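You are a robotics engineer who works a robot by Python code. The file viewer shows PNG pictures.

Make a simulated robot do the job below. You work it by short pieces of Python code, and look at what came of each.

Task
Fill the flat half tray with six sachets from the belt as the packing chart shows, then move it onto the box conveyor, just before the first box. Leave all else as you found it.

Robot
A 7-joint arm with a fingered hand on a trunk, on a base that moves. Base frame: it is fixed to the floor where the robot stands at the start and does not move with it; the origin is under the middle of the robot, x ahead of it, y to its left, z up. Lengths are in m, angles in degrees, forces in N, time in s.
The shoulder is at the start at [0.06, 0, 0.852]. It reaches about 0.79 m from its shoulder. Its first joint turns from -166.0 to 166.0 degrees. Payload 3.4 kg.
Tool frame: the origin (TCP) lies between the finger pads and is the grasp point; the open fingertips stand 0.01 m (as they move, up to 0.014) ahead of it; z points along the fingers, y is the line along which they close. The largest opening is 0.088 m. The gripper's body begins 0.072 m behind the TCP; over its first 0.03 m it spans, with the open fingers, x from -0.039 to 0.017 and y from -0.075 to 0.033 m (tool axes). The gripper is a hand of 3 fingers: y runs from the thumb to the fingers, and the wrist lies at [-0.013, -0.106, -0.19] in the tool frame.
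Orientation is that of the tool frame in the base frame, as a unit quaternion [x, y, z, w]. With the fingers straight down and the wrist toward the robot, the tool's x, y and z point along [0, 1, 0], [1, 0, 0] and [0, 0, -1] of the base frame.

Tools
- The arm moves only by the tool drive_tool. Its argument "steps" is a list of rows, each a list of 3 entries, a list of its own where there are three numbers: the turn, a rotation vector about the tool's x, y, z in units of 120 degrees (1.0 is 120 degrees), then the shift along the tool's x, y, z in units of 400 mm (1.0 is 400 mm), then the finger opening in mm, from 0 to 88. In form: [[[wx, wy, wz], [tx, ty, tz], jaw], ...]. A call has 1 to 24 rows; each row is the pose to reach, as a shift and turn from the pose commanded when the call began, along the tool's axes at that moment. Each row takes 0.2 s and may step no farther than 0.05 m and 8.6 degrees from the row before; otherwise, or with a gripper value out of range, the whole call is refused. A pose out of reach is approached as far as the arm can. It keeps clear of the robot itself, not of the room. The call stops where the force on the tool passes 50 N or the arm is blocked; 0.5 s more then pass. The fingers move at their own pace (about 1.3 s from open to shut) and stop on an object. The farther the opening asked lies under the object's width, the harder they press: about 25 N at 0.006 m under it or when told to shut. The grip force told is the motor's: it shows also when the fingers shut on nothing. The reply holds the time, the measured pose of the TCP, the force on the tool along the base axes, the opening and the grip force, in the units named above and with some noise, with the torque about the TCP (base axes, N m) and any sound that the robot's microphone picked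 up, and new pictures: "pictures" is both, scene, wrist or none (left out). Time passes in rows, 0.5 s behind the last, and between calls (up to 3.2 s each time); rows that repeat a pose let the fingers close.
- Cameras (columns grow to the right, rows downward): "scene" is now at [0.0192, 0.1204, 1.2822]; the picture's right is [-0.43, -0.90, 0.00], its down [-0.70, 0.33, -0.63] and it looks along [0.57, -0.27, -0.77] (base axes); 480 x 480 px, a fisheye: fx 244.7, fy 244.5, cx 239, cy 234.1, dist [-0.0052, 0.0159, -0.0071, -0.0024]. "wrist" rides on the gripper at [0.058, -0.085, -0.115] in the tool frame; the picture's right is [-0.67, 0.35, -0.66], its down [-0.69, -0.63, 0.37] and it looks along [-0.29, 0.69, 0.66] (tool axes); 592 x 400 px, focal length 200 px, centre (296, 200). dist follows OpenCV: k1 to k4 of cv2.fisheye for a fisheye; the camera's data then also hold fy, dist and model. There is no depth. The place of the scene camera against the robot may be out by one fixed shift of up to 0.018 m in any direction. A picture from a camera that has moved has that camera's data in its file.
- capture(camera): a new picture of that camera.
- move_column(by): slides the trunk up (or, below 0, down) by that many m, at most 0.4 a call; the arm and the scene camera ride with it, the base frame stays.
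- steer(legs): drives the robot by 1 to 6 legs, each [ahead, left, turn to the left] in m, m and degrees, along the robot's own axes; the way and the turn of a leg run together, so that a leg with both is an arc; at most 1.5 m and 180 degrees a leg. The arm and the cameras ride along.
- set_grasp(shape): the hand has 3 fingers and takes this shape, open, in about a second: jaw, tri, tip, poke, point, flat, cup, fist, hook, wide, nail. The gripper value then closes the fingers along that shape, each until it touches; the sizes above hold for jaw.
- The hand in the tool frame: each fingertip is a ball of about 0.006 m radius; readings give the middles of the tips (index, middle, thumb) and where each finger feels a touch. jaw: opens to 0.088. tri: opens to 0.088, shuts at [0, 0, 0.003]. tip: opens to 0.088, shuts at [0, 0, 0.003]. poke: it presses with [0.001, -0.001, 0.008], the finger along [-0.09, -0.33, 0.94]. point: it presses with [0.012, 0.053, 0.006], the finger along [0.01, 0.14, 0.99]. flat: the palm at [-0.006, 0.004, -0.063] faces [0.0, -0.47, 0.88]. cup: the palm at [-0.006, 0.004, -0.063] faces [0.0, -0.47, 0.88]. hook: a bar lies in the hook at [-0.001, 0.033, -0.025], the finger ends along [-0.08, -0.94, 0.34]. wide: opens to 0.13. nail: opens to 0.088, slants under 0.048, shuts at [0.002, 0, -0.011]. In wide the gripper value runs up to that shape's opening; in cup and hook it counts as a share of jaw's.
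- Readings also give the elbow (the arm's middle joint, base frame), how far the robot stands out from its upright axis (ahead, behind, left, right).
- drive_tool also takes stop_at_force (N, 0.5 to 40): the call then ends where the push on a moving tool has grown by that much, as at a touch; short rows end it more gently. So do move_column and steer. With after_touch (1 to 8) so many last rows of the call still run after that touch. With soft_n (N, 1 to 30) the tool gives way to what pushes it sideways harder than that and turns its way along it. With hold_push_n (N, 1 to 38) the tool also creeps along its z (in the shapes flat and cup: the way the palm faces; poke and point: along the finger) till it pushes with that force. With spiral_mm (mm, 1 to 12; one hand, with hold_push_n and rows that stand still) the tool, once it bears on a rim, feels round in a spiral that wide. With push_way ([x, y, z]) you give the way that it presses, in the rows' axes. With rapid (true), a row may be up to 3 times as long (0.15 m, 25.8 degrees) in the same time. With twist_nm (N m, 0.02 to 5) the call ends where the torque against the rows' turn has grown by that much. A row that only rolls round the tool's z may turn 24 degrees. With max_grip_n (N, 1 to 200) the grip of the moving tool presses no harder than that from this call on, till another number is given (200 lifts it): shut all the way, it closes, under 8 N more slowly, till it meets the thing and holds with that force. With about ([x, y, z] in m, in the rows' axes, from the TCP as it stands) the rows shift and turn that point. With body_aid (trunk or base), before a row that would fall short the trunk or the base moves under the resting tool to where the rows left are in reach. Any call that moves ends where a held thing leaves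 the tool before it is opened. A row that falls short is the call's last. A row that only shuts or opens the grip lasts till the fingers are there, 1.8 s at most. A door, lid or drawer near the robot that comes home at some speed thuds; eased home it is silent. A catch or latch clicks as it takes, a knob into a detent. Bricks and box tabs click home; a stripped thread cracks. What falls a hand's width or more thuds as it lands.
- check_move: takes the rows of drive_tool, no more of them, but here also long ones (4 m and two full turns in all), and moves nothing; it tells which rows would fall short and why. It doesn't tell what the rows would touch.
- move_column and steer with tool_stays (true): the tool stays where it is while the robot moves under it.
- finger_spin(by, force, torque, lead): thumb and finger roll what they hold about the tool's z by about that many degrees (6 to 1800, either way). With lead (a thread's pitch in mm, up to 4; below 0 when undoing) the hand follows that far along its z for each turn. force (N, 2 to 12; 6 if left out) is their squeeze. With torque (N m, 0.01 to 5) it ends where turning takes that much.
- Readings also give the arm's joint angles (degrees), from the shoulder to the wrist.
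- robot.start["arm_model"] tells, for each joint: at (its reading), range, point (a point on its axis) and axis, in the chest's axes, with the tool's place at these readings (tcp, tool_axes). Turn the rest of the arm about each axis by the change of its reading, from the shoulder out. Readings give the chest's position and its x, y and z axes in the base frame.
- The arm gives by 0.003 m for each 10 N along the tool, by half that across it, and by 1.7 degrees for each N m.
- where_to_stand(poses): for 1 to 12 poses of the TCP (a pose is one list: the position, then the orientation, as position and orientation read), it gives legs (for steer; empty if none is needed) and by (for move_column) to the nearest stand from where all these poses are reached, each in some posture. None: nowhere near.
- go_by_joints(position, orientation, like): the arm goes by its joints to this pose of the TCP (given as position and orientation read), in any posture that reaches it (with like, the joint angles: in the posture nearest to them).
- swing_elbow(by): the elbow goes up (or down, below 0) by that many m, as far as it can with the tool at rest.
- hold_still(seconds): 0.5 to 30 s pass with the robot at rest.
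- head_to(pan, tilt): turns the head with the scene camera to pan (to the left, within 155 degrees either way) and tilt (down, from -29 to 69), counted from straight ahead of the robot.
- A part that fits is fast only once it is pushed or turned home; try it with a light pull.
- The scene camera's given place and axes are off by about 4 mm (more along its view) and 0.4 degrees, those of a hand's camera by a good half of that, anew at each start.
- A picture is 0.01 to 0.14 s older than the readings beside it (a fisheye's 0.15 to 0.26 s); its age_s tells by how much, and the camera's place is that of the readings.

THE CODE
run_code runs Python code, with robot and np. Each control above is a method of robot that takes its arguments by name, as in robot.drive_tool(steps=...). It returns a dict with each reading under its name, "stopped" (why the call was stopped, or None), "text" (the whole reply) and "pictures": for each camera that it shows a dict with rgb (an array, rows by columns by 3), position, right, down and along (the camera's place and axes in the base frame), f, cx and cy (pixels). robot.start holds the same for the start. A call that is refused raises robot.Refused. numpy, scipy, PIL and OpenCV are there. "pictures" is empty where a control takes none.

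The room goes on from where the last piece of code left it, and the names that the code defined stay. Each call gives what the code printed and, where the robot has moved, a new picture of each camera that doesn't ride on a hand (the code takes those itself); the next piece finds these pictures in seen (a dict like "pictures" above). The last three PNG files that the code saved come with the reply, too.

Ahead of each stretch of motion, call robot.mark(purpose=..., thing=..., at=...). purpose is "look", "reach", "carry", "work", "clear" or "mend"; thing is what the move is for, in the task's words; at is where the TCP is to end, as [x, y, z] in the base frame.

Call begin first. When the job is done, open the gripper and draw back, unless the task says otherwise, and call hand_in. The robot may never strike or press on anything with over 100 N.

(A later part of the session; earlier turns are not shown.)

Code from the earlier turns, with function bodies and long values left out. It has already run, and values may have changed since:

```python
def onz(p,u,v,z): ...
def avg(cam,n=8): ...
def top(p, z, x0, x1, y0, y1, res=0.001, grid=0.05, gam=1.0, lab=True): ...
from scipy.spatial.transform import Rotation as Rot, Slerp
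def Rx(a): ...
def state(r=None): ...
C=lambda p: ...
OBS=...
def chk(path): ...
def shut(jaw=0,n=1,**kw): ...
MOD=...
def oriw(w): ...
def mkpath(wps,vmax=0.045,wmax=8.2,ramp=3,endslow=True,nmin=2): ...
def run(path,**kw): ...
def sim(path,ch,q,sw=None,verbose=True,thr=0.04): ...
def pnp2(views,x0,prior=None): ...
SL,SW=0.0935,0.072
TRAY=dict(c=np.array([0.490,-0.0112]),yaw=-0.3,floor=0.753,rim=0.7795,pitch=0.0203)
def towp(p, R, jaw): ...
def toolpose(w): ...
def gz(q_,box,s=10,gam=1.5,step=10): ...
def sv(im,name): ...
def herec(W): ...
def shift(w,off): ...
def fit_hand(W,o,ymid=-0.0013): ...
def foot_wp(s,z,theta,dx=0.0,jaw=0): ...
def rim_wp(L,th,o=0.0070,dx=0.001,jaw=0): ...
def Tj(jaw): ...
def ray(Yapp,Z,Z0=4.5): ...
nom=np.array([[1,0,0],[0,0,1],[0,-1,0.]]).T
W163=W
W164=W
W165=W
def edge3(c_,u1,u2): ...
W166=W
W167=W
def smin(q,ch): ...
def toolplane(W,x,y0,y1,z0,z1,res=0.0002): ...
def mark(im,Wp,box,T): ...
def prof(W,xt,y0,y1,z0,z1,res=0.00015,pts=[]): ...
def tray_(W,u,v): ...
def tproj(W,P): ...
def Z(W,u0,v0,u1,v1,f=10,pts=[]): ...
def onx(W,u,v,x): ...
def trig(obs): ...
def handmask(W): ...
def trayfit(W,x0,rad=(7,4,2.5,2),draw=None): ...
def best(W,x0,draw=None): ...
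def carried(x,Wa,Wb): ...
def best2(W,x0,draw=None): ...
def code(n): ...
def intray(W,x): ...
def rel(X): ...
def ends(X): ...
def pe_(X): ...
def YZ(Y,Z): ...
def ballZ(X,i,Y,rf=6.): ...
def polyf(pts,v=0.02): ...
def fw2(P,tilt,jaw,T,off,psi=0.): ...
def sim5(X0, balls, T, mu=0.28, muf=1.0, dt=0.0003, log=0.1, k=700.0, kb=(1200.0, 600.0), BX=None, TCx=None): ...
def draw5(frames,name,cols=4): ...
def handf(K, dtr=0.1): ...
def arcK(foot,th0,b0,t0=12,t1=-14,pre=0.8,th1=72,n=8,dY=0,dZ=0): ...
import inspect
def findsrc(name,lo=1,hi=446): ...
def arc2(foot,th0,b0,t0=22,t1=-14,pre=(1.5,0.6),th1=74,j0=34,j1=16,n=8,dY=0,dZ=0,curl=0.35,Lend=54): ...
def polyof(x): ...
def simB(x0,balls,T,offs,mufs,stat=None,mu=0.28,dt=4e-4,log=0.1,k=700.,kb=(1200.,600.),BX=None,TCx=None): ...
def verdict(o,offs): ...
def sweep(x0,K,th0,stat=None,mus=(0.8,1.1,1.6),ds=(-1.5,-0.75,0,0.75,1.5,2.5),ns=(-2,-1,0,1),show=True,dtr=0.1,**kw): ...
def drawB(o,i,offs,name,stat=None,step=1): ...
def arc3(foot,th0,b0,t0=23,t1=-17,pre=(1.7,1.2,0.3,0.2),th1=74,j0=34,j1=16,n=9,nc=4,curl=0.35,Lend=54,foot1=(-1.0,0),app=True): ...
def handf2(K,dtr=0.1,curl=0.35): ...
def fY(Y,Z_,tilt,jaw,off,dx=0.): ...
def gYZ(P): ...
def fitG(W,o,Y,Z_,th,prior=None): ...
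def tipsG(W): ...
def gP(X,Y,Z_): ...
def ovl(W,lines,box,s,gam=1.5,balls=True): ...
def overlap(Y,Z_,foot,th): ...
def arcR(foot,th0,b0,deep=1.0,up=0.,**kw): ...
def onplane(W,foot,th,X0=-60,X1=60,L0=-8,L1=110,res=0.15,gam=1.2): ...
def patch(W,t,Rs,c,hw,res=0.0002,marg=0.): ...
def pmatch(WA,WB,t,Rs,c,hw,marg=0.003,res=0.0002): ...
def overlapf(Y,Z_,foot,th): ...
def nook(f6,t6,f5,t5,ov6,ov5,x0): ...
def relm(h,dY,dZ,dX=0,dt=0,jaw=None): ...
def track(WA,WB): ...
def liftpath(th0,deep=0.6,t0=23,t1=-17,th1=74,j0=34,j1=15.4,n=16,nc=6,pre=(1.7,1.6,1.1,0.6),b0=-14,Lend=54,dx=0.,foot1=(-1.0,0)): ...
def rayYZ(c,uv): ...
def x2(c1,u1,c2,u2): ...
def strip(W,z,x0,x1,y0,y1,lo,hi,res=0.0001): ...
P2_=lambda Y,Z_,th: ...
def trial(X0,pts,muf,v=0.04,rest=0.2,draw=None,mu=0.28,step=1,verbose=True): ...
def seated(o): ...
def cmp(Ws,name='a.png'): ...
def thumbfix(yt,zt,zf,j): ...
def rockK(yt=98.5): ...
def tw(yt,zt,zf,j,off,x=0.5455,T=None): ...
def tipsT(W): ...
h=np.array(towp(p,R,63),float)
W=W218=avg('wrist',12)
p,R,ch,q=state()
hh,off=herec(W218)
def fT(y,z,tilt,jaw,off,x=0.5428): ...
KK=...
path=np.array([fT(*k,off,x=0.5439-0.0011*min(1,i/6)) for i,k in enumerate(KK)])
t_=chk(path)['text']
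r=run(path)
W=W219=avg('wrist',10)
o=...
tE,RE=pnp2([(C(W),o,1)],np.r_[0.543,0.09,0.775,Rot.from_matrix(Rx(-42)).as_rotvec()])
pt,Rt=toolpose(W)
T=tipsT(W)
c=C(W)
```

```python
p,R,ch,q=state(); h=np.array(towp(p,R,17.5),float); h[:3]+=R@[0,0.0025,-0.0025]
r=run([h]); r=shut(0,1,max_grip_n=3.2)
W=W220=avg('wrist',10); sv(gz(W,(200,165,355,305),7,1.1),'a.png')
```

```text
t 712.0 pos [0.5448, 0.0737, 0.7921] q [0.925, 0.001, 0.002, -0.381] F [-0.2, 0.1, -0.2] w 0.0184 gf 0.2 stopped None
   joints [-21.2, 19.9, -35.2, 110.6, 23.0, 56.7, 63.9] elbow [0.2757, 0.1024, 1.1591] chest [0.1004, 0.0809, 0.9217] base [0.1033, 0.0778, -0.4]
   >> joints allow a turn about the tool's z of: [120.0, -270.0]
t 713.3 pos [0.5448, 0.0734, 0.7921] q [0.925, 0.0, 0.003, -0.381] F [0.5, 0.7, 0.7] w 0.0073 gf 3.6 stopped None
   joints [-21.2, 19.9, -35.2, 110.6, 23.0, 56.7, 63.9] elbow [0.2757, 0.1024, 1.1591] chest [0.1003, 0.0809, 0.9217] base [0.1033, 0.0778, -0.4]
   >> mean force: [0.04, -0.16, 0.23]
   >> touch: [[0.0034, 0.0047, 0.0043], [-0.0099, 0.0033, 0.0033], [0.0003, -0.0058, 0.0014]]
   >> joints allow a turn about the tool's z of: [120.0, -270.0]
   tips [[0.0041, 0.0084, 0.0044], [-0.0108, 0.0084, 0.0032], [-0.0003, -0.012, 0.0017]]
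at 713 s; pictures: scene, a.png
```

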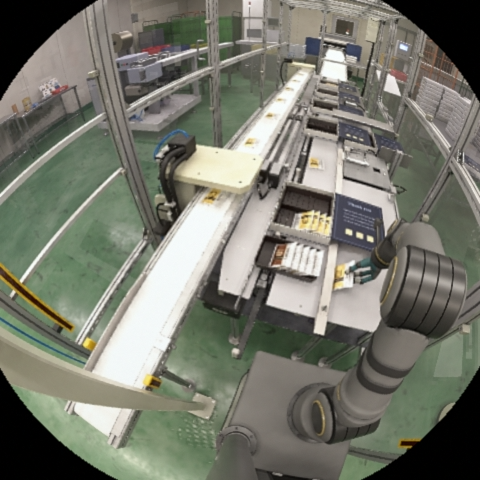

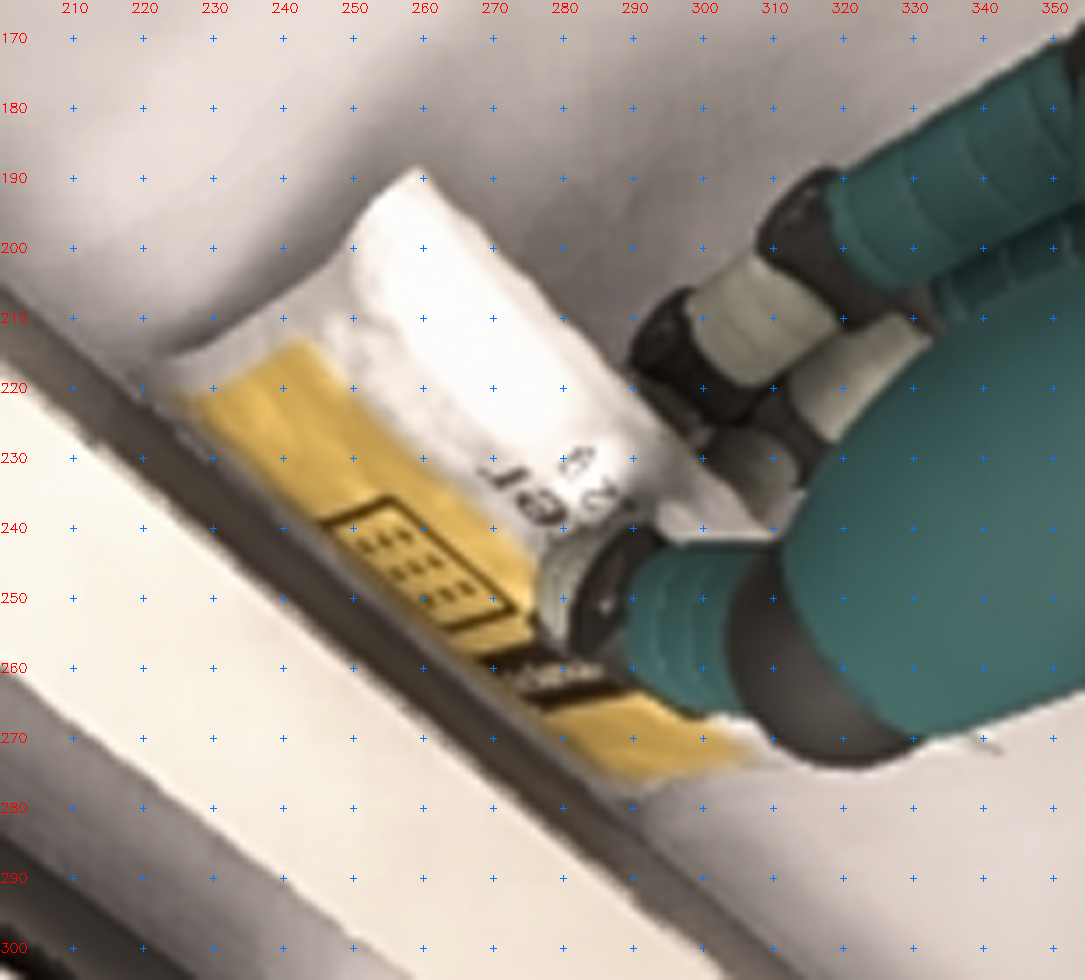

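```python
o={'c3':(259.2,188.0),'l2':(254.4,235.0),'l3':(273.6,251.6),'l4':(263.4,255.4),'l1':(244.6,239.6),'y4':(242.6,212.6),'y3':(223.6,221.0),'y2':(308.0,272.4),'c4':(342.6,272.0),'c2':(216.5,218.5)}
TH,RH=fit_hand(W220,o,-0.0018); print(TH,Rot.from_matrix(nom.T@RH).as_euler('xyz',degrees=True).round(1))
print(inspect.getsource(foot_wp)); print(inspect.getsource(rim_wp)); print(TRAY,SW)
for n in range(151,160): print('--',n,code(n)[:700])
```

```text
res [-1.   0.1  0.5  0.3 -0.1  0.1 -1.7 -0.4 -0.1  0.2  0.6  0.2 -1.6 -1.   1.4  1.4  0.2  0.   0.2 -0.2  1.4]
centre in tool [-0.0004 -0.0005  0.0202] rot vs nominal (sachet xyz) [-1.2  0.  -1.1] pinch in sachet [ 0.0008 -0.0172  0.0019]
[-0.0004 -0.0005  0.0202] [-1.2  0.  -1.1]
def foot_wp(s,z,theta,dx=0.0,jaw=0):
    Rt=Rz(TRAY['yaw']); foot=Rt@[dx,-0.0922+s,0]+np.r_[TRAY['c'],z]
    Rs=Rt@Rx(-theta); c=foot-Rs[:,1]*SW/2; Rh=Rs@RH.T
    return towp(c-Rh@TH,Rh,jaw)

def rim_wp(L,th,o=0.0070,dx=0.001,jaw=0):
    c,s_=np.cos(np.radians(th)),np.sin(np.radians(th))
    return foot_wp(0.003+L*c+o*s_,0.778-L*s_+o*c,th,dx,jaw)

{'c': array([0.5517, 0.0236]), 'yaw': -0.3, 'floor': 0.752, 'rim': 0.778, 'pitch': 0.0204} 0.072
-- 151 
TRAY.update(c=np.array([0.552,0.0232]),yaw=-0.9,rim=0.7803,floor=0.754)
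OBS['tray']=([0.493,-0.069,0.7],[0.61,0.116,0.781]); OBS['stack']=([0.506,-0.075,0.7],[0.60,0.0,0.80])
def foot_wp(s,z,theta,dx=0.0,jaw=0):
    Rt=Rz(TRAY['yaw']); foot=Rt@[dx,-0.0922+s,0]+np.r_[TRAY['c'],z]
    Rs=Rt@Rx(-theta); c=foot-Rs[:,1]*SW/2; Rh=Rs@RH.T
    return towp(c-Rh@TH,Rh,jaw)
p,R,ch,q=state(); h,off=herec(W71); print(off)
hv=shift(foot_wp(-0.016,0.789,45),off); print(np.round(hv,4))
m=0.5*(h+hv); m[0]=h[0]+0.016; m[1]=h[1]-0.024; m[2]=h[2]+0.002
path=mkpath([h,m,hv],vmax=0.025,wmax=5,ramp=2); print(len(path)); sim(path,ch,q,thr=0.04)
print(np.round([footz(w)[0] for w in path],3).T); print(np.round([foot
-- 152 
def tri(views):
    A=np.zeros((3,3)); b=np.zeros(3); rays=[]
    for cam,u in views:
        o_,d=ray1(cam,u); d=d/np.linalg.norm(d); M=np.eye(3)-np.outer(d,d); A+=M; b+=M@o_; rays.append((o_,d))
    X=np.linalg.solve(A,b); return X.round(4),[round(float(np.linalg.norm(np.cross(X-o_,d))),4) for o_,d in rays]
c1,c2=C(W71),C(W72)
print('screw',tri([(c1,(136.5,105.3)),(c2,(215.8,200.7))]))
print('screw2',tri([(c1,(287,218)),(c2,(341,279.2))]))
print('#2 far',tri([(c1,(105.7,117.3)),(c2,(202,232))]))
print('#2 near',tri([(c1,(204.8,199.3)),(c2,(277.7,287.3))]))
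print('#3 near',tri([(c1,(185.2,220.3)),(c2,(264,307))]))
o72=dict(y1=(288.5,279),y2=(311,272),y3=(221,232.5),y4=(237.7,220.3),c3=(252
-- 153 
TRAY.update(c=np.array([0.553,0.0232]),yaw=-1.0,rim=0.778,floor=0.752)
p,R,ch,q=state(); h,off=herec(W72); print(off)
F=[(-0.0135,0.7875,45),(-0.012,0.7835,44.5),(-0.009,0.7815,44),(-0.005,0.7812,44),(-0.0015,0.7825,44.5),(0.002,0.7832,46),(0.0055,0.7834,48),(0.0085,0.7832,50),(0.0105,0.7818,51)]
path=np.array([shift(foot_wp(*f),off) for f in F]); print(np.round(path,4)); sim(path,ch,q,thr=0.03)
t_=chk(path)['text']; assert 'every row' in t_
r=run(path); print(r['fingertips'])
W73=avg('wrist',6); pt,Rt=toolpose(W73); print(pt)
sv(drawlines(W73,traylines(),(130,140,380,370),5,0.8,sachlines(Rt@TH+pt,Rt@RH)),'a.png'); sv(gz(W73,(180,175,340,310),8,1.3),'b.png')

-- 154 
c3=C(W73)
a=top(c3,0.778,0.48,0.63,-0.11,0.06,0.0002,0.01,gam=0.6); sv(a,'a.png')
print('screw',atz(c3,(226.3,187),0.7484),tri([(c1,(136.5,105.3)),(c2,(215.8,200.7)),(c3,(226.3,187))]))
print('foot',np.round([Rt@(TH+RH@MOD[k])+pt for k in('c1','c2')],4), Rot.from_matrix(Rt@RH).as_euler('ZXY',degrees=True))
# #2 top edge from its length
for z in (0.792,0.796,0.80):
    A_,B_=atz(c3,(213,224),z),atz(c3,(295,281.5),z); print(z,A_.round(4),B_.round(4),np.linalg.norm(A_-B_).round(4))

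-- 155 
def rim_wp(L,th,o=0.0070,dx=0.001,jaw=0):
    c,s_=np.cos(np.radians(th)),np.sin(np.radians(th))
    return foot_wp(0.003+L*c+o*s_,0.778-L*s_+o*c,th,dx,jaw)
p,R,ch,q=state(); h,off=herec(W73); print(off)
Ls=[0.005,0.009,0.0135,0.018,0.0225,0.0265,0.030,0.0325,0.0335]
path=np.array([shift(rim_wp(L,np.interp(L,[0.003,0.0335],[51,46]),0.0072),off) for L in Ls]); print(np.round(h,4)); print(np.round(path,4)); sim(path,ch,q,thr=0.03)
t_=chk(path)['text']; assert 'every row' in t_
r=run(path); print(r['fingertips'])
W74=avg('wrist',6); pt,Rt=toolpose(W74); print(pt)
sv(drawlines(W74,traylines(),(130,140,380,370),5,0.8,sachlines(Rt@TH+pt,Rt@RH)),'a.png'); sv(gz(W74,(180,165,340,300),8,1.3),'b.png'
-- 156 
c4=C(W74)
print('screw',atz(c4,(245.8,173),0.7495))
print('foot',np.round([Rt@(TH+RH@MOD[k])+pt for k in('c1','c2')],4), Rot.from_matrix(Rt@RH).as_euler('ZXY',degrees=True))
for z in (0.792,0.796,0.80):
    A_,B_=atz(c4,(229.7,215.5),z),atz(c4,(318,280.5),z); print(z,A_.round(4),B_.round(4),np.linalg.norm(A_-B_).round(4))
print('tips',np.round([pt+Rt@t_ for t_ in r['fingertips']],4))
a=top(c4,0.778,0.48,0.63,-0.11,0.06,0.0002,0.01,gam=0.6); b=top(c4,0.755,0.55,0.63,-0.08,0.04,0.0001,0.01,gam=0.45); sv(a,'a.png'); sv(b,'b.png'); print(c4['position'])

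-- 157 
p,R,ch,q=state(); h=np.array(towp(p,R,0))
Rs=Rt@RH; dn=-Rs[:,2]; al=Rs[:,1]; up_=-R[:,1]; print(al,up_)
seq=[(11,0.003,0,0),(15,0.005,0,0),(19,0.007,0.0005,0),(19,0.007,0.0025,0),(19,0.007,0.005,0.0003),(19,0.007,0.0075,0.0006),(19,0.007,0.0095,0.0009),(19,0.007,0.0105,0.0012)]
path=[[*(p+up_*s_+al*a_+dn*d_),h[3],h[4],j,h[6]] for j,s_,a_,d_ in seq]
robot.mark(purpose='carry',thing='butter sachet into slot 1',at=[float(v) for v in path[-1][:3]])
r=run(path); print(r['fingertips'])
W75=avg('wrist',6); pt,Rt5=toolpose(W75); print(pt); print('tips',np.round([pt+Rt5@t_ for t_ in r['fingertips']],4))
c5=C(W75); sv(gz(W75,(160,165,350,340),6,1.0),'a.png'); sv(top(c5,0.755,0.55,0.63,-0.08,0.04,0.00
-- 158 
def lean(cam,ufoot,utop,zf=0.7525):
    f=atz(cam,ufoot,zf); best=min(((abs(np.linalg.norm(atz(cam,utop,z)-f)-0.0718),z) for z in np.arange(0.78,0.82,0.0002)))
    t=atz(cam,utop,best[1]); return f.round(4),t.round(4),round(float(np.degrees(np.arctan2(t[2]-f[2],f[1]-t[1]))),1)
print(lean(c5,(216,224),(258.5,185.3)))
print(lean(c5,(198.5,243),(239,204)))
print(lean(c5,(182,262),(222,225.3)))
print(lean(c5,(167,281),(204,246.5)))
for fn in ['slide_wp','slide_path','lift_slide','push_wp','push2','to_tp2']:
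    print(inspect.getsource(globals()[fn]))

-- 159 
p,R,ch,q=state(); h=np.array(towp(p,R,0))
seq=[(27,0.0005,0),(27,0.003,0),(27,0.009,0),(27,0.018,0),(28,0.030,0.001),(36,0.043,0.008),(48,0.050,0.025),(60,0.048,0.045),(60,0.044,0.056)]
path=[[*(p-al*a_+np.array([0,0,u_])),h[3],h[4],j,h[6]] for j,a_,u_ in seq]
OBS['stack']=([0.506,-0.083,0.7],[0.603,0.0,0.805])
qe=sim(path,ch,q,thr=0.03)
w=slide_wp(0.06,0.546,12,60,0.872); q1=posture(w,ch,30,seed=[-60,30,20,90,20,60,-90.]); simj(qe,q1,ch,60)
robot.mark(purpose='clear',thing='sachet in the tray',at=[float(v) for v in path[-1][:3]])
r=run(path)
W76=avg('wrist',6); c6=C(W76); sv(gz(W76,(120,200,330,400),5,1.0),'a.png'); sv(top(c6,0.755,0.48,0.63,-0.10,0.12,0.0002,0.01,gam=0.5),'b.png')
at 713 s; pictures: none, as the robot has not moved
```

```python
THn,RHn=TH.copy(),RH.copy()
o361={'c3':(260.6,187.4),'l2':(255.2,235.8),'l3':(273.6,252.4),'l4':(263.4,256.8),'l1':(244.8,240.2),'y4':(243.6,212.6),'y2':(307.6,275.6),'c4':(343.0,274.4),'c2':(217.2,219.2),'c1':(285.4,282.2),'y1':(286.6,279.8),'y3':(223.0,221.4)}
fit_hand(W163,o361,-0.0026); TH,RH=THn,RHn
TRAY.update(c=np.array([0.5613,0.2567]),yaw=-0.8,rim=0.778,floor=0.752)
OBS['tray']=([0.503,0.164,0.7],[0.62,0.35,0.778]); OBS['stack']=([0.512,0.158,0.7],[0.612,0.30,0.793])
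p,R,ch,q=state(); hh,off=herec(W220); print(off); h=np.array(towp(p,R,0),float)
hv=shift(foot_wp(-0.015,0.783,44.5,0.0003),off)
path=mkpath([h,h+[0,-0.005,0.008,0,0,0,0],shift(foot_wp(-0.057,0.779,45,-0.012),off),shift(foot_wp(-0.040,0.787,45,-0.004),off),hv],vmax=0.013,ramp=2); sim(path,ch,q,thr=0.03); t_=chk(path)['text']; assert 'every row' in t_
print([(w[:3]-off+oriw(w)@(TH+RH@[0,0.036,0])).round(4).tolist() for w in path])
robot.mark(purpose='carry',thing='butter sachet (#1) into slot 1',at=[float(a_) for a_ in foot_wp(0.038,0.7525,43)[:3]])
r=run(path); print(r['fingertips']); W=W221=avg('wrist',14)
sv(gz(W,(170,165,360,330),6,1.2),'a.png'); sv(np.hstack([top(C(W),0.778,0.49,0.64,0.13,0.25,0.00016,0.01,gam=0.6),top(C(W163),0.778,0.48,0.63,-0.1031,0.0169,0.00016,0.01,gam=0.6)]),'b.png')
```

```text
res [-0.7 -0.2  0.   0.1 -0.1  0.8 -1.9 -0.  -0.3  0.7  0.6  0.   1.8  0.9  0.3  0.2  0.2 -0.2  0.5 -0.2 -0.7 -0.5 -0.4 -0.7  1.5]
centre in tool [-0.001  -0.0016  0.0198] rot vs nominal (sachet xyz) [ 0.   2.2 -0.8] pinch in sachet [ 0.0012 -0.0168  0.0012]
[ 0.0009  0.0011 -0.0001]
 rows 7 bad 0 qend [-24.  20. -34. 104.  23.  63.  70.] qmin [-24.  19. -36. 104.  22.  57.  64.] qmax [-20.  20. -34. 111.  23.  64.  70.] maxstep [1. 1. 1. 2. 1. 3. 2.] elbow [0.27 0.11 1.16]
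  near: {'table': (0.03, 'tip')}
check: every row is in reach
fingertips at the last pose, as now bent (base frame): [[0.565, 0.106, 0.813], [0.55, 0.106, 0.814], [0.56, 0.118, 0.828]]
[[0.5444, 0.1077, 0.757], [0.5451, 0.1071, 0.7697], [0.5487, 0.1091, 0.7815], [0.5537, 0.1194, 0.7863], [0.5573, 0.1313, 0.7869], [0.5596, 0.1436, 0.7851], [0.5601, 0.1495, 0.783]]
t 715.3 pos [0.5592, 0.1087, 0.8231] q [0.918, 0.0, -0.01, -0.397] F [0.1, 0.4, 0.5] w 0.0069 gf 3.4 stopped None
   joints [-23.7, 19.8, -33.5, 104.2, 22.8, 63.6, 69.9] elbow [0.2749, 0.1065, 1.1595] chest [0.1004, 0.0809, 0.9217] base [0.1033, 0.0778, -0.4]
   >> touch: [[0.0058, 0.0029, 0.0039], [-0.0106, 0.0024, 0.0035], [-0.0001, -0.0064, 0.002]]
   >> joints allow a turn about the tool's z of: [110.0, -280.0]
[[0.0047, 0.0066, 0.0038], [-0.0108, 0.0084, 0.0032], [-0.0003, -0.012, 0.0017]]
at 715 s; pictures: scene, a.png, b.png
```

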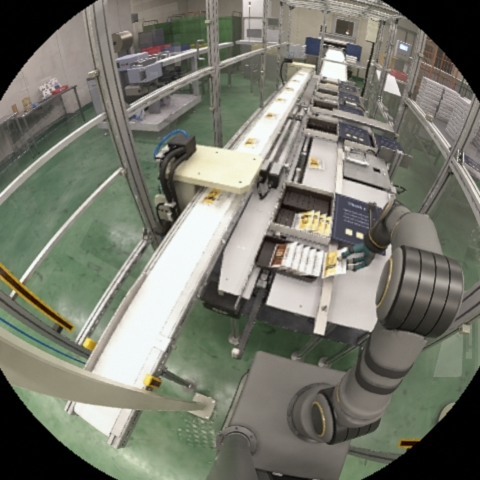

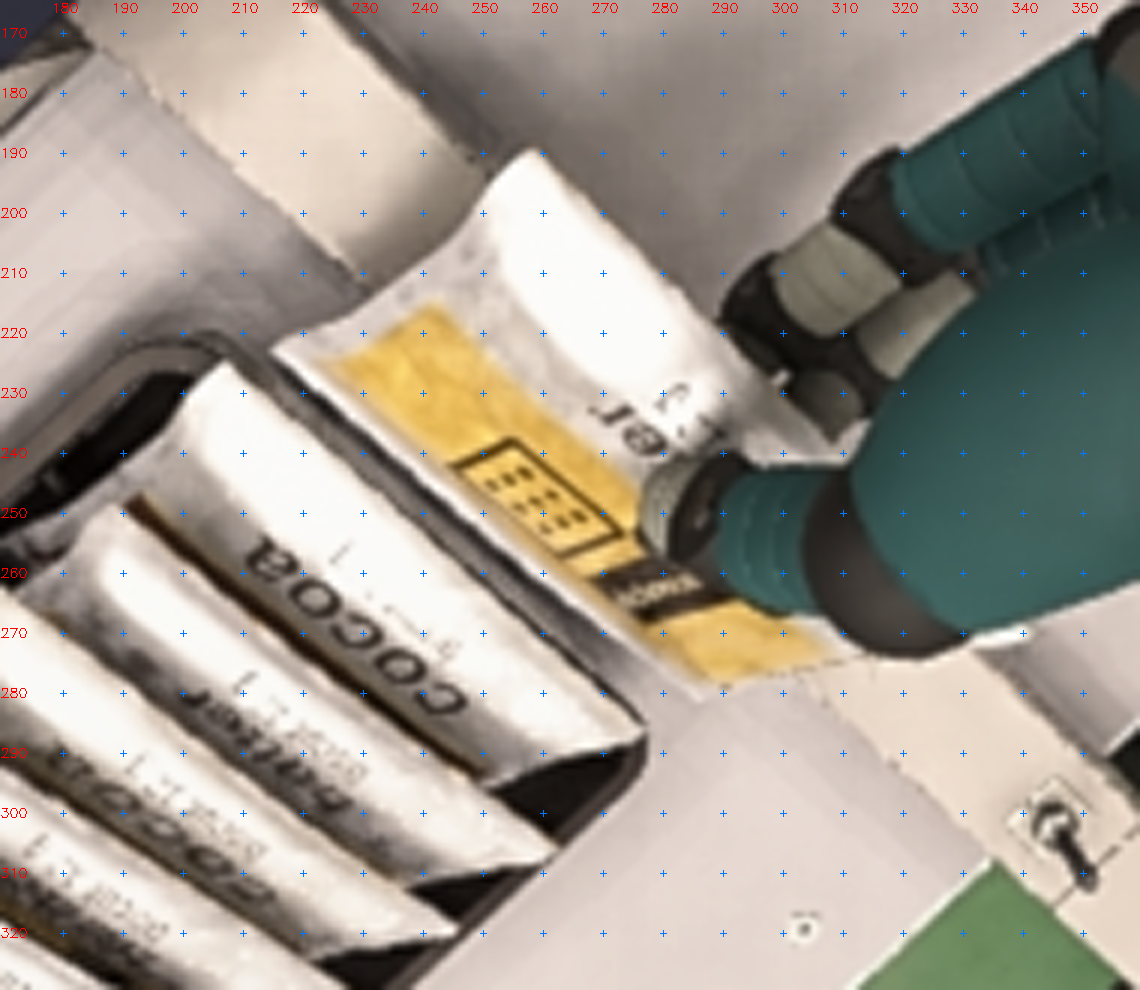

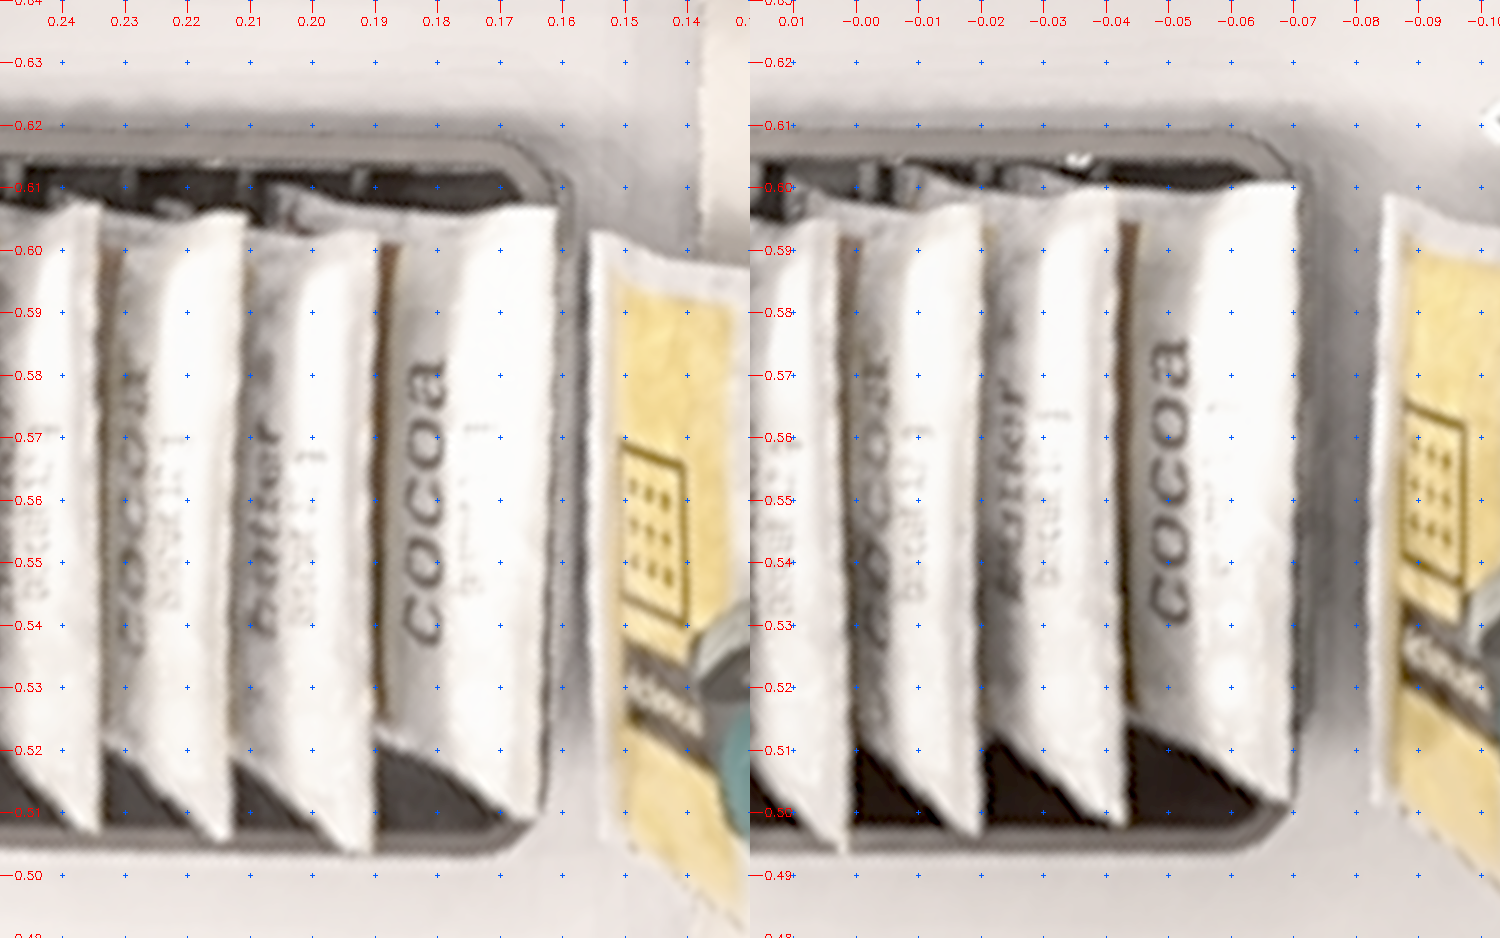

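```python
sv(gz(W221,(200,180,350,300),9,1.3),'a.png'); sv(gz(W163,(200,180,350,300),9,1.3),'b.png')
```

```text
at 715 s; pictures: a.png, b.png
```

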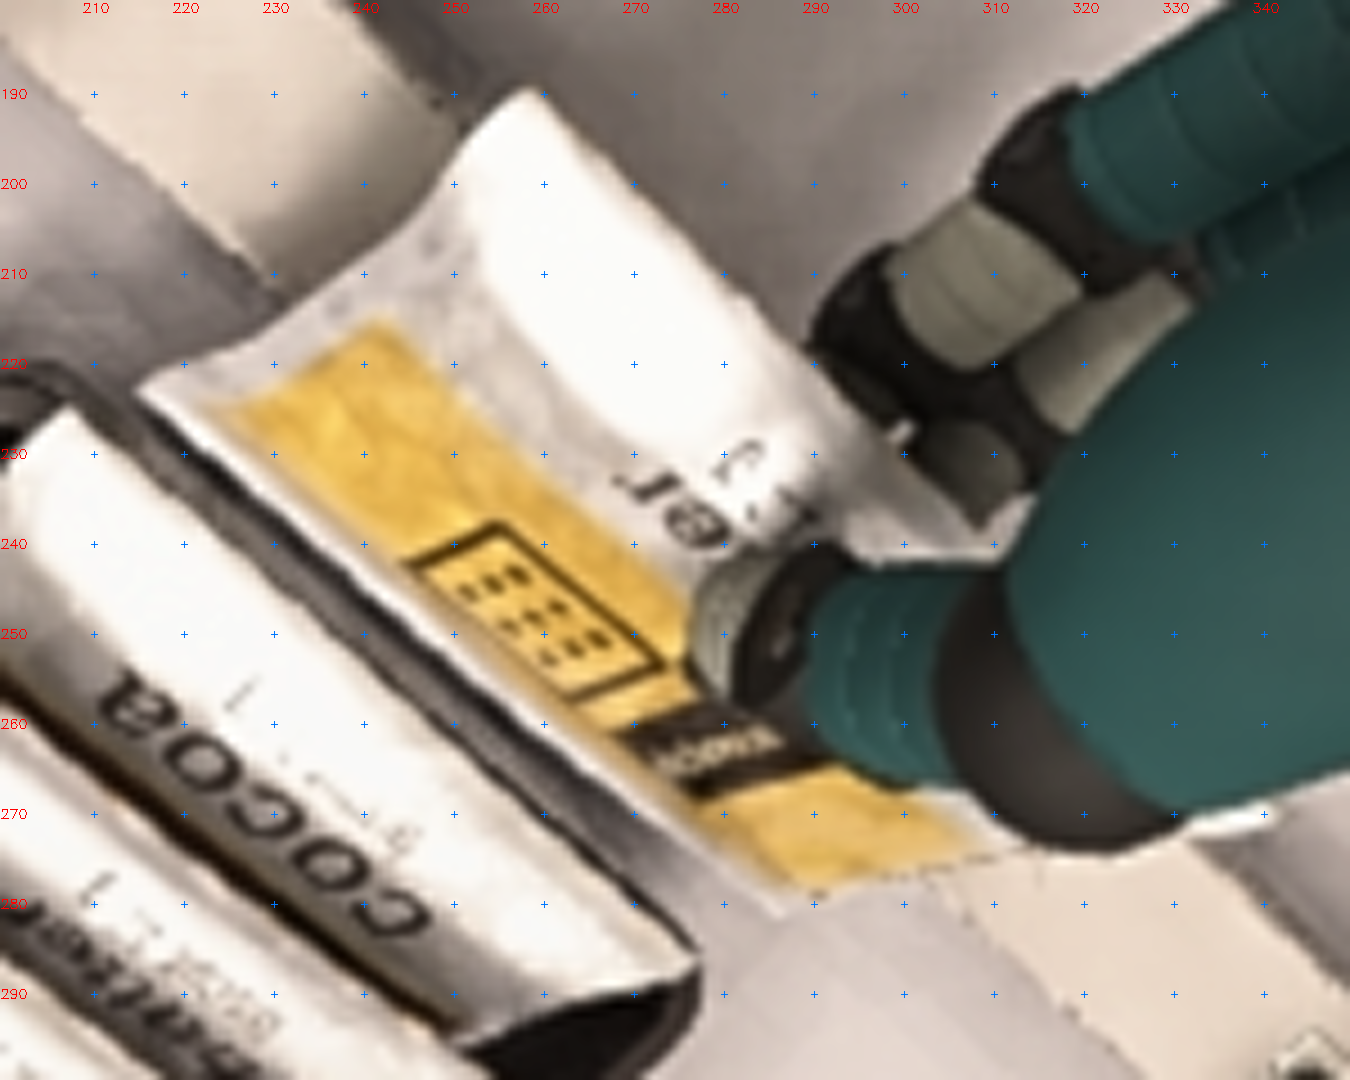

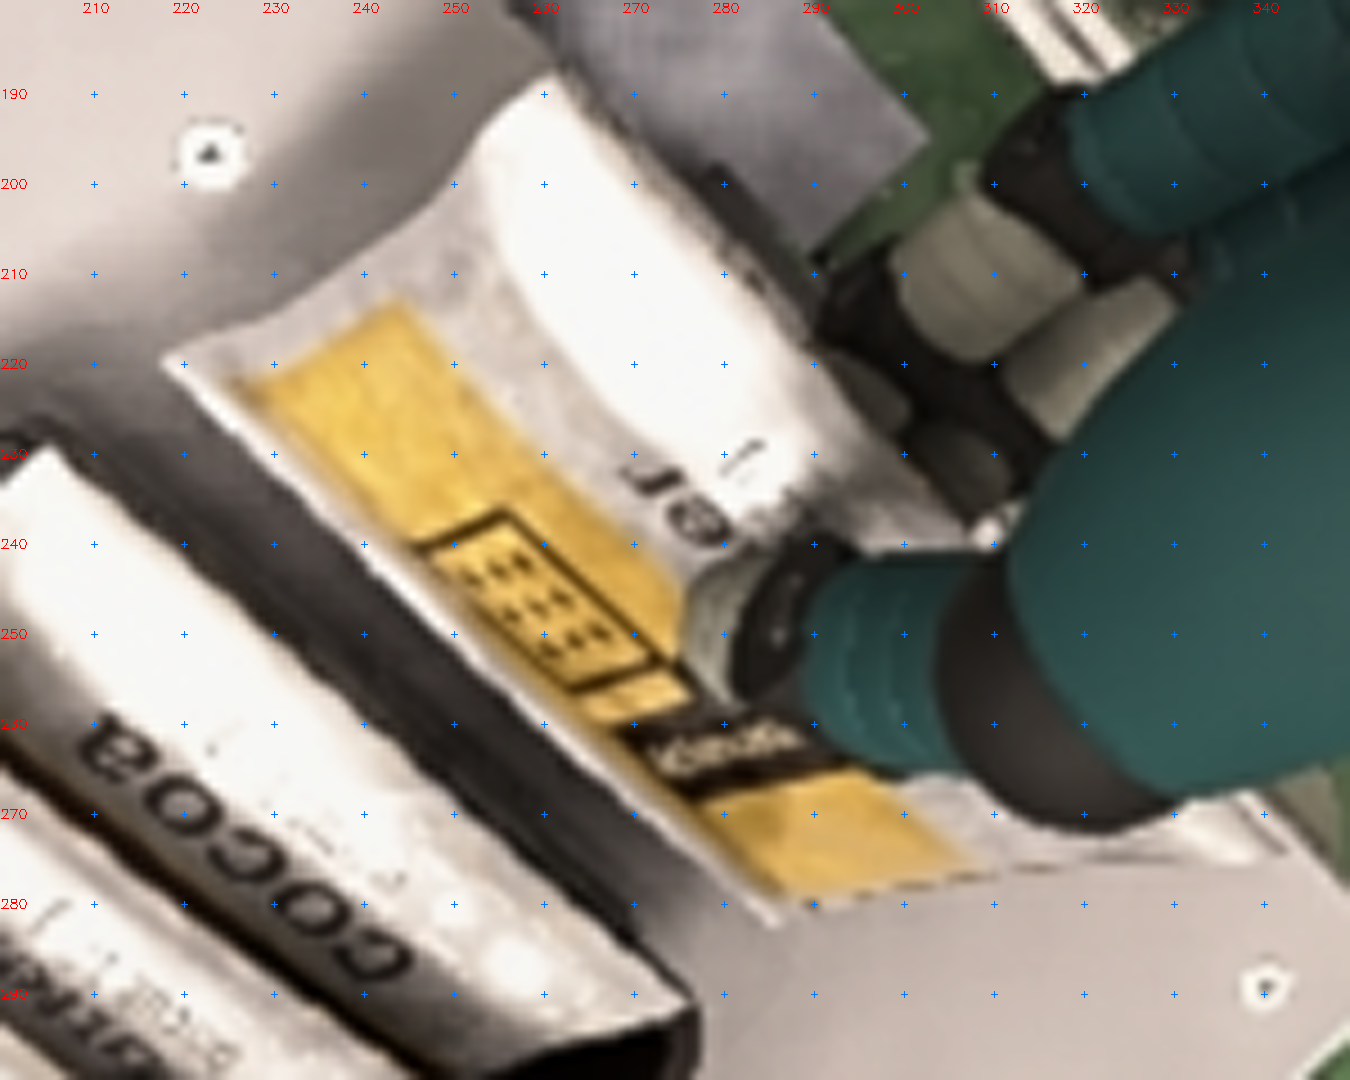

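```python
o221={'c3':(258.6,188.8),'l2':(254.6,237.0),'l3':(273.8,253.6),'l4':(263.0,257.8),'l1':(244.6,242.4),'y4':(241.6,214.8),'y3':(222.6,225.0),'y2':(307.6,273.4),'y1':(287.6,279.0),'c2':(214.4,222.8),'c1':(286.0,281.4),'c4':(342.0,271.4)}
for Wk,ok,ym,e in ((W163,o361,-0.0026,((204.8,228.8),(276.2,291.2))),(W221,o221,-0.0022,((207.2,224.6),(277.0,286.4)))):
    TH,RH=fit_hand(Wk,ok,ym); pt,Rt=toolpose(Wk); c=C(Wk)
    print({k:(pt+Rt@(TH+RH@MOD[k])).round(4).tolist() for k in('c1','c2')},Rot.from_matrix(Rt@RH).as_euler('xyz',degrees=True).round(1))
    m=edge3(c,*e); print(' #2 edge',m.round(4),[onz(c,*u_,m[2]).round(4).tolist() for u_ in e],'cam',c['position'].round(4),' foot by width',edge3(c,ok['c2'],ok['c1']).round(4))
print('rib1 now',onz(C(W221),178.5,245.5,0.7565).round(4))
sv(np.vstack([strip(W221,0.7565,0.595,0.622,0.16,0.30,5,150),strip(W163,0.7565,0.585,0.612,0.16-0.2331,0.30-0.2331,5,150)]),'b.png')
```

```text
res [-0.7 -0.2  0.   0.1 -0.1  0.8 -1.9 -0.  -0.3  0.7  0.6  0.   1.8  0.9  0.3  0.2  0.2 -0.2  0.5 -0.2 -0.7 -0.5 -0.4 -0.7  1.5]
centre in tool [-0.001  -0.0016  0.0198] rot vs nominal (sachet xyz) [ 0.   2.2 -0.8] pinch in sachet [ 0.0012 -0.0168  0.0012]
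{'c1': [0.5067, -0.0862, 0.7861], 'c2': [0.5999, -0.0867, 0.7828]} [-44.5   1.6  -0.8]
 #2 edge [ 0.5546 -0.0739  0.7878] [[0.6015, -0.0747, 0.7878], [0.5077, -0.0732, 0.7878]] cam [ 0.618  -0.1476  0.9676]  foot by width [ 0.5531 -0.0862  0.7848]
res [-1.   0.3 -0.   0.5 -0.3  0.1 -1.5 -0.  -0.7  0.5  1.1  0.1 -1.7 -1.2  2.3  1.5 -1.1 -0.2  1.  -0.5  0.6 -0.   1.3 -0.2  2. ]
centre in tool [-0.0015 -0.0014  0.0212] rot vs nominal (sachet xyz) [ 1.5 -0.2 -0. ] pinch in sachet [ 0.0015 -0.0181  0.0019]
{'c1': [0.5103, 0.1507, 0.7857], 'c2': [0.6035, 0.1523, 0.7837]} [-41.7   0.8   0.5]
 #2 edge [0.5603 0.1598 0.785 ] [[0.6072, 0.1582, 0.785], [0.5134, 0.1614, 0.785]] cam [0.623  0.0837 0.9663]  foot by width [0.557  0.1523 0.7844]
rib1 now [0.6094 0.2056 0.7565]
at 715 s; pictures: b.png
```

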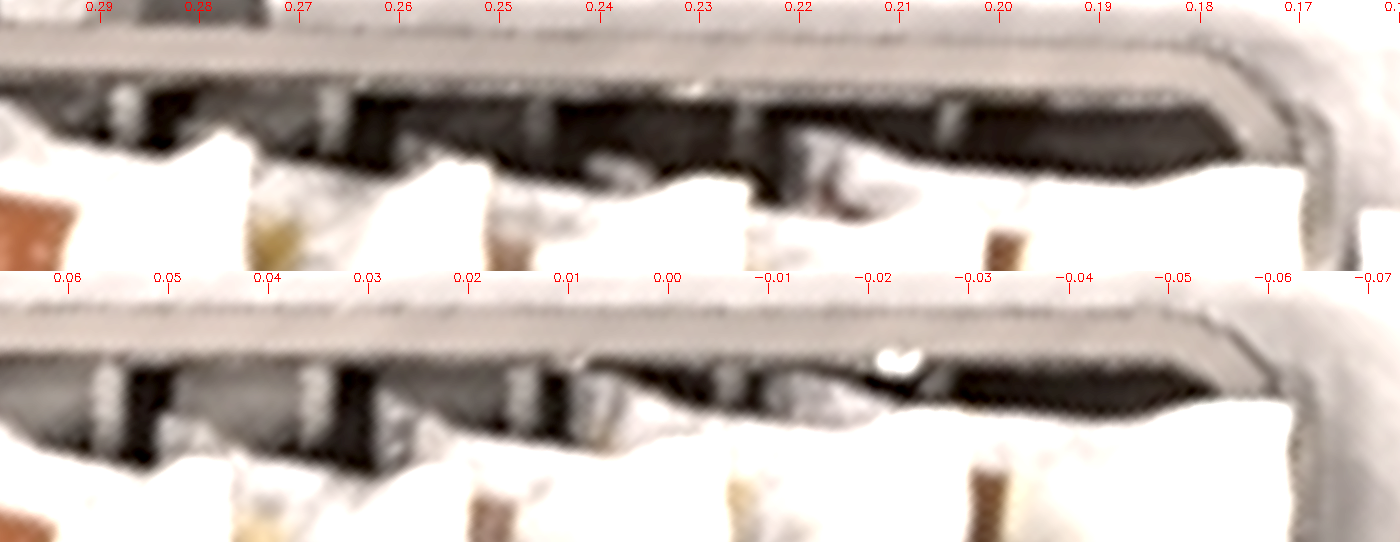

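```python
TRAY.update(c=np.array([0.5627,0.2556]),yaw=-1.0,rim=0.778,floor=0.752)
p,R,ch,q=state(); hh,off=herec(W221); print(off)
F=[(-0.0128,0.7828,43.5),(-0.0115,0.7812,44),(-0.0085,0.7810,44),(-0.005,0.7810,44),(-0.0015,0.7823,44.5),(0.001,0.7830,45.5)]
path=np.array([shift(foot_wp(*f_),off) for f_ in F]); print(np.round(path,4)[[0,-1]],np.round(towp(p,R,0),4)); sim(path,ch,q,thr=0.03); t_=chk(path)['text']; assert 'every row' in t_
r=run(path); print(r['fingertips']); W=W222=avg('wrist',12); pt,Rt=toolpose(W)
print({k:(pt+Rt@(TH+RH@MOD[k])).round(4).tolist() for k in('c1','c2')})
sv(np.hstack([gz(w_,(170,175,340,330),5,1.2) for w_ in (W,W164)]),'a.png'); sv(np.vstack([strip(w_,0.7565,0.595,0.622,0.16,0.30,5,150) for w_ in (W221,W)]),'b.png')
```

```text
[-0.0004  0.0007  0.0008]
[[  0.5612   0.1092   0.8223 -90.1975 -45.0327   0.      -0.9718]
 [  0.5615   0.1244   0.824  -90.199  -43.0327   0.      -0.9707]] [  0.5592   0.1087   0.8231 -91.4429 -46.7865   0.       1.4429]
 rows 6 bad 0 qend [-29.  18. -34. 105.  18.  61.  78.] qmin [-29.  18. -34. 104.  18.  61.  70.] qmax [-24.  20. -34. 105.  23.  64.  78.] maxstep [2. 1. 1. 1. 2. 2. 3.] elbow [0.27 0.12 1.16]
  near: {'rail': (0.029, 'tip')}
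check: every row is in reach
fingertips at the last pose, as now bent (base frame): [[0.567, 0.122, 0.815], [0.552, 0.121, 0.815], [0.563, 0.134, 0.829]]
t 717.0 pos [0.5617, 0.1243, 0.8211] q [0.93, -0.011, 0.004, -0.368] F [-0.8, 0.6, 0.0] w 0.0069 gf 3.3 stopped None
   joints [-28.3, 18.5, -33.8, 105.1, 18.8, 61.1, 77.7] elbow [0.2669, 0.1134, 1.1595] chest [0.1004, 0.081, 0.9217] base [0.1033, 0.0778, -0.4]
   >> touch: [[0.0052, 0.0027, 0.0042], [-0.01, 0.0027, 0.0025], [-0.0003, -0.0061, 0.0017]]
   >> joints allow a turn about the tool's z of: [110.0, -50.0]
[[0.0047, 0.0066, 0.0038], [-0.0108, 0.0084, 0.0032], [-0.0003, -0.012, 0.0017]]
{'c1': [0.5146, 0.1652, 0.7829], 'c2': [0.6078, 0.164, 0.7823]}
at 719 s; pictures: scene, a.png, b.png
```

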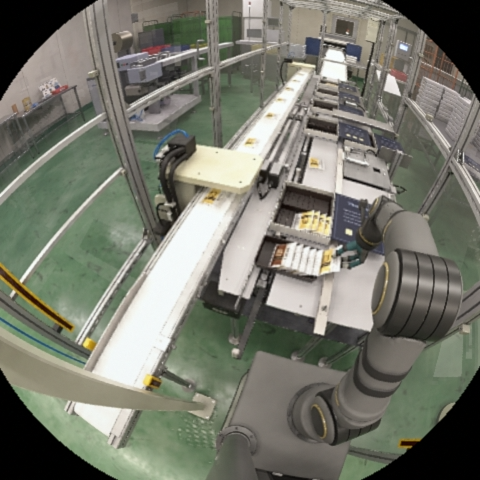

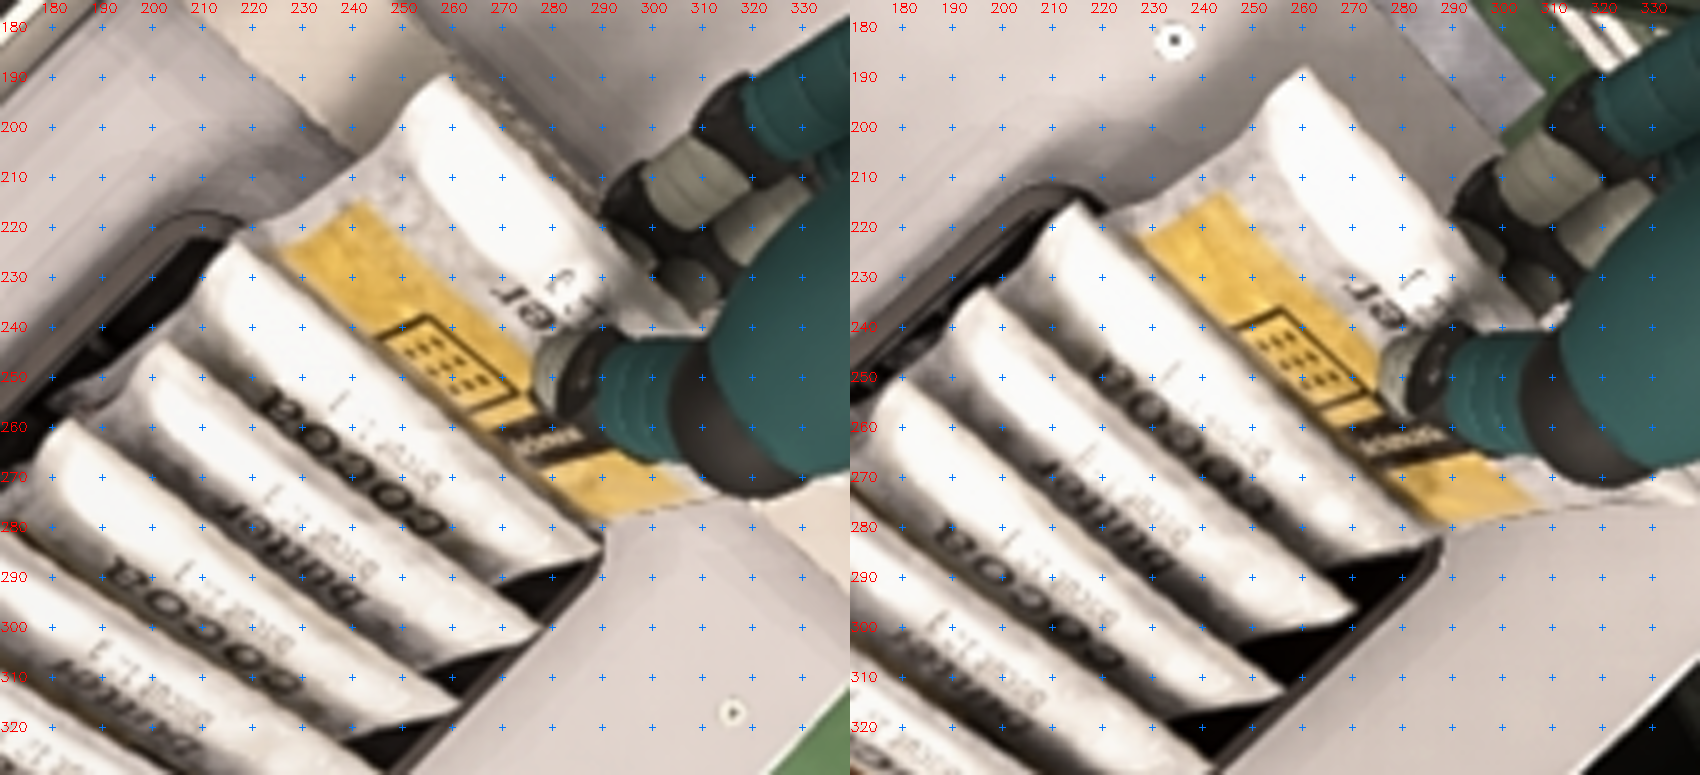

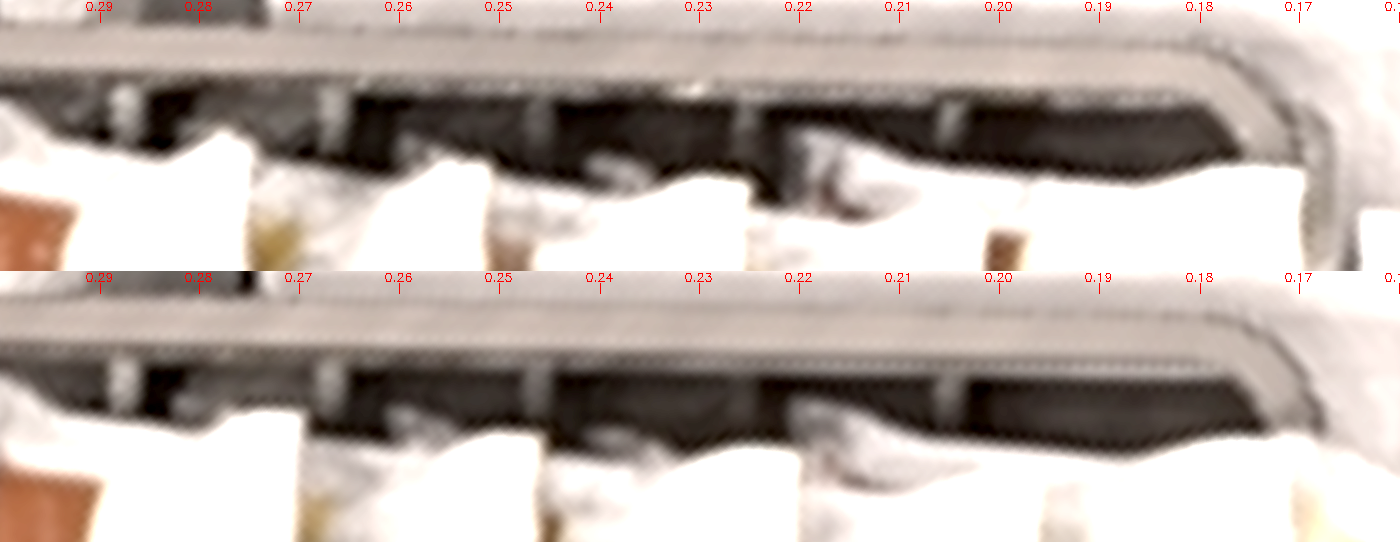

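```python
print('now  #2',edge3(C(W222),(217.0,221.8),(290.0,283.8)).round(4),'tcp',toolpose(W222)[0].round(4),Rot.from_matrix(toolpose(W222)[1]).as_euler('xyz',degrees=True).round(1))
print('then #2',(edge3(C(W164),(214.6,214.6),(287.5,282.0))+[0.010,0.232,0]).round(4),'tcp',(toolpose(W164)[0]+[0.010,0.232,0]).round(4),Rot.from_matrix(toolpose(W164)[1]).as_euler('xyz',degrees=True).round(1))
th_,rh_=fit_hand(W163,o361,-0.0026)
for w_ in (W164,W165,W166,W167):
    pt,Rt=toolpose(w_); print((pt+[0.010,0.232,0]).round(4),'foot',(pt+Rt@(th_+rh_@[0,0.036,0])+[0.010,0.232,0]).round(4),'tilt',round(np.degrees(np.arctan2(-Rt[1,2],-Rt[2,2])),1))
sv(np.vstack([top(C(W222),0.778,0.49,0.64,0.13,0.25,0.0002,0.01,gam=0.7),top(C(W164),0.778,0.48,0.63,-0.102,0.018,0.0002,0.01,gam=0.7)]),'b.png')
sv(np.hstack([gz(w_,(170,175,340,330),5,1.2) for w_ in (W165,W166)]),'a.png')
```

```text
now  #2 [0.5608 0.1617 0.7896] tcp [0.562  0.1235 0.8229] [-136.7    0.1   -1.4]
then #2 [0.5643 0.16   0.7922] tcp [0.561  0.1236 0.8209] [-135.3   -0.9    1.9]
res [-0.7 -0.2  0.   0.1 -0.1  0.8 -1.9 -0.  -0.3  0.7  0.6  0.   1.8  0.9  0.3  0.2  0.2 -0.2  0.5 -0.2 -0.7 -0.5 -0.4 -0.7  1.5]
centre in tool [-0.001  -0.0016  0.0198] rot vs nominal (sachet xyz) [ 0.   2.2 -0.8] pinch in sachet [ 0.0012 -0.0168  0.0012]
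[0.561  0.1236 0.8209] foot [0.5598 0.164  0.7823] tilt -44.7
[0.5634 0.1464 0.8112] foot [0.5623 0.1842 0.7702] tilt -41.1
[0.5631 0.1541 0.7975] foot [0.5619 0.1938 0.7583] tilt -43.8
[0.5642 0.1641 0.7958] foot [0.5632 0.2039 0.7567] tilt -43.9
at 719 s; pictures: b.png, a.png
```

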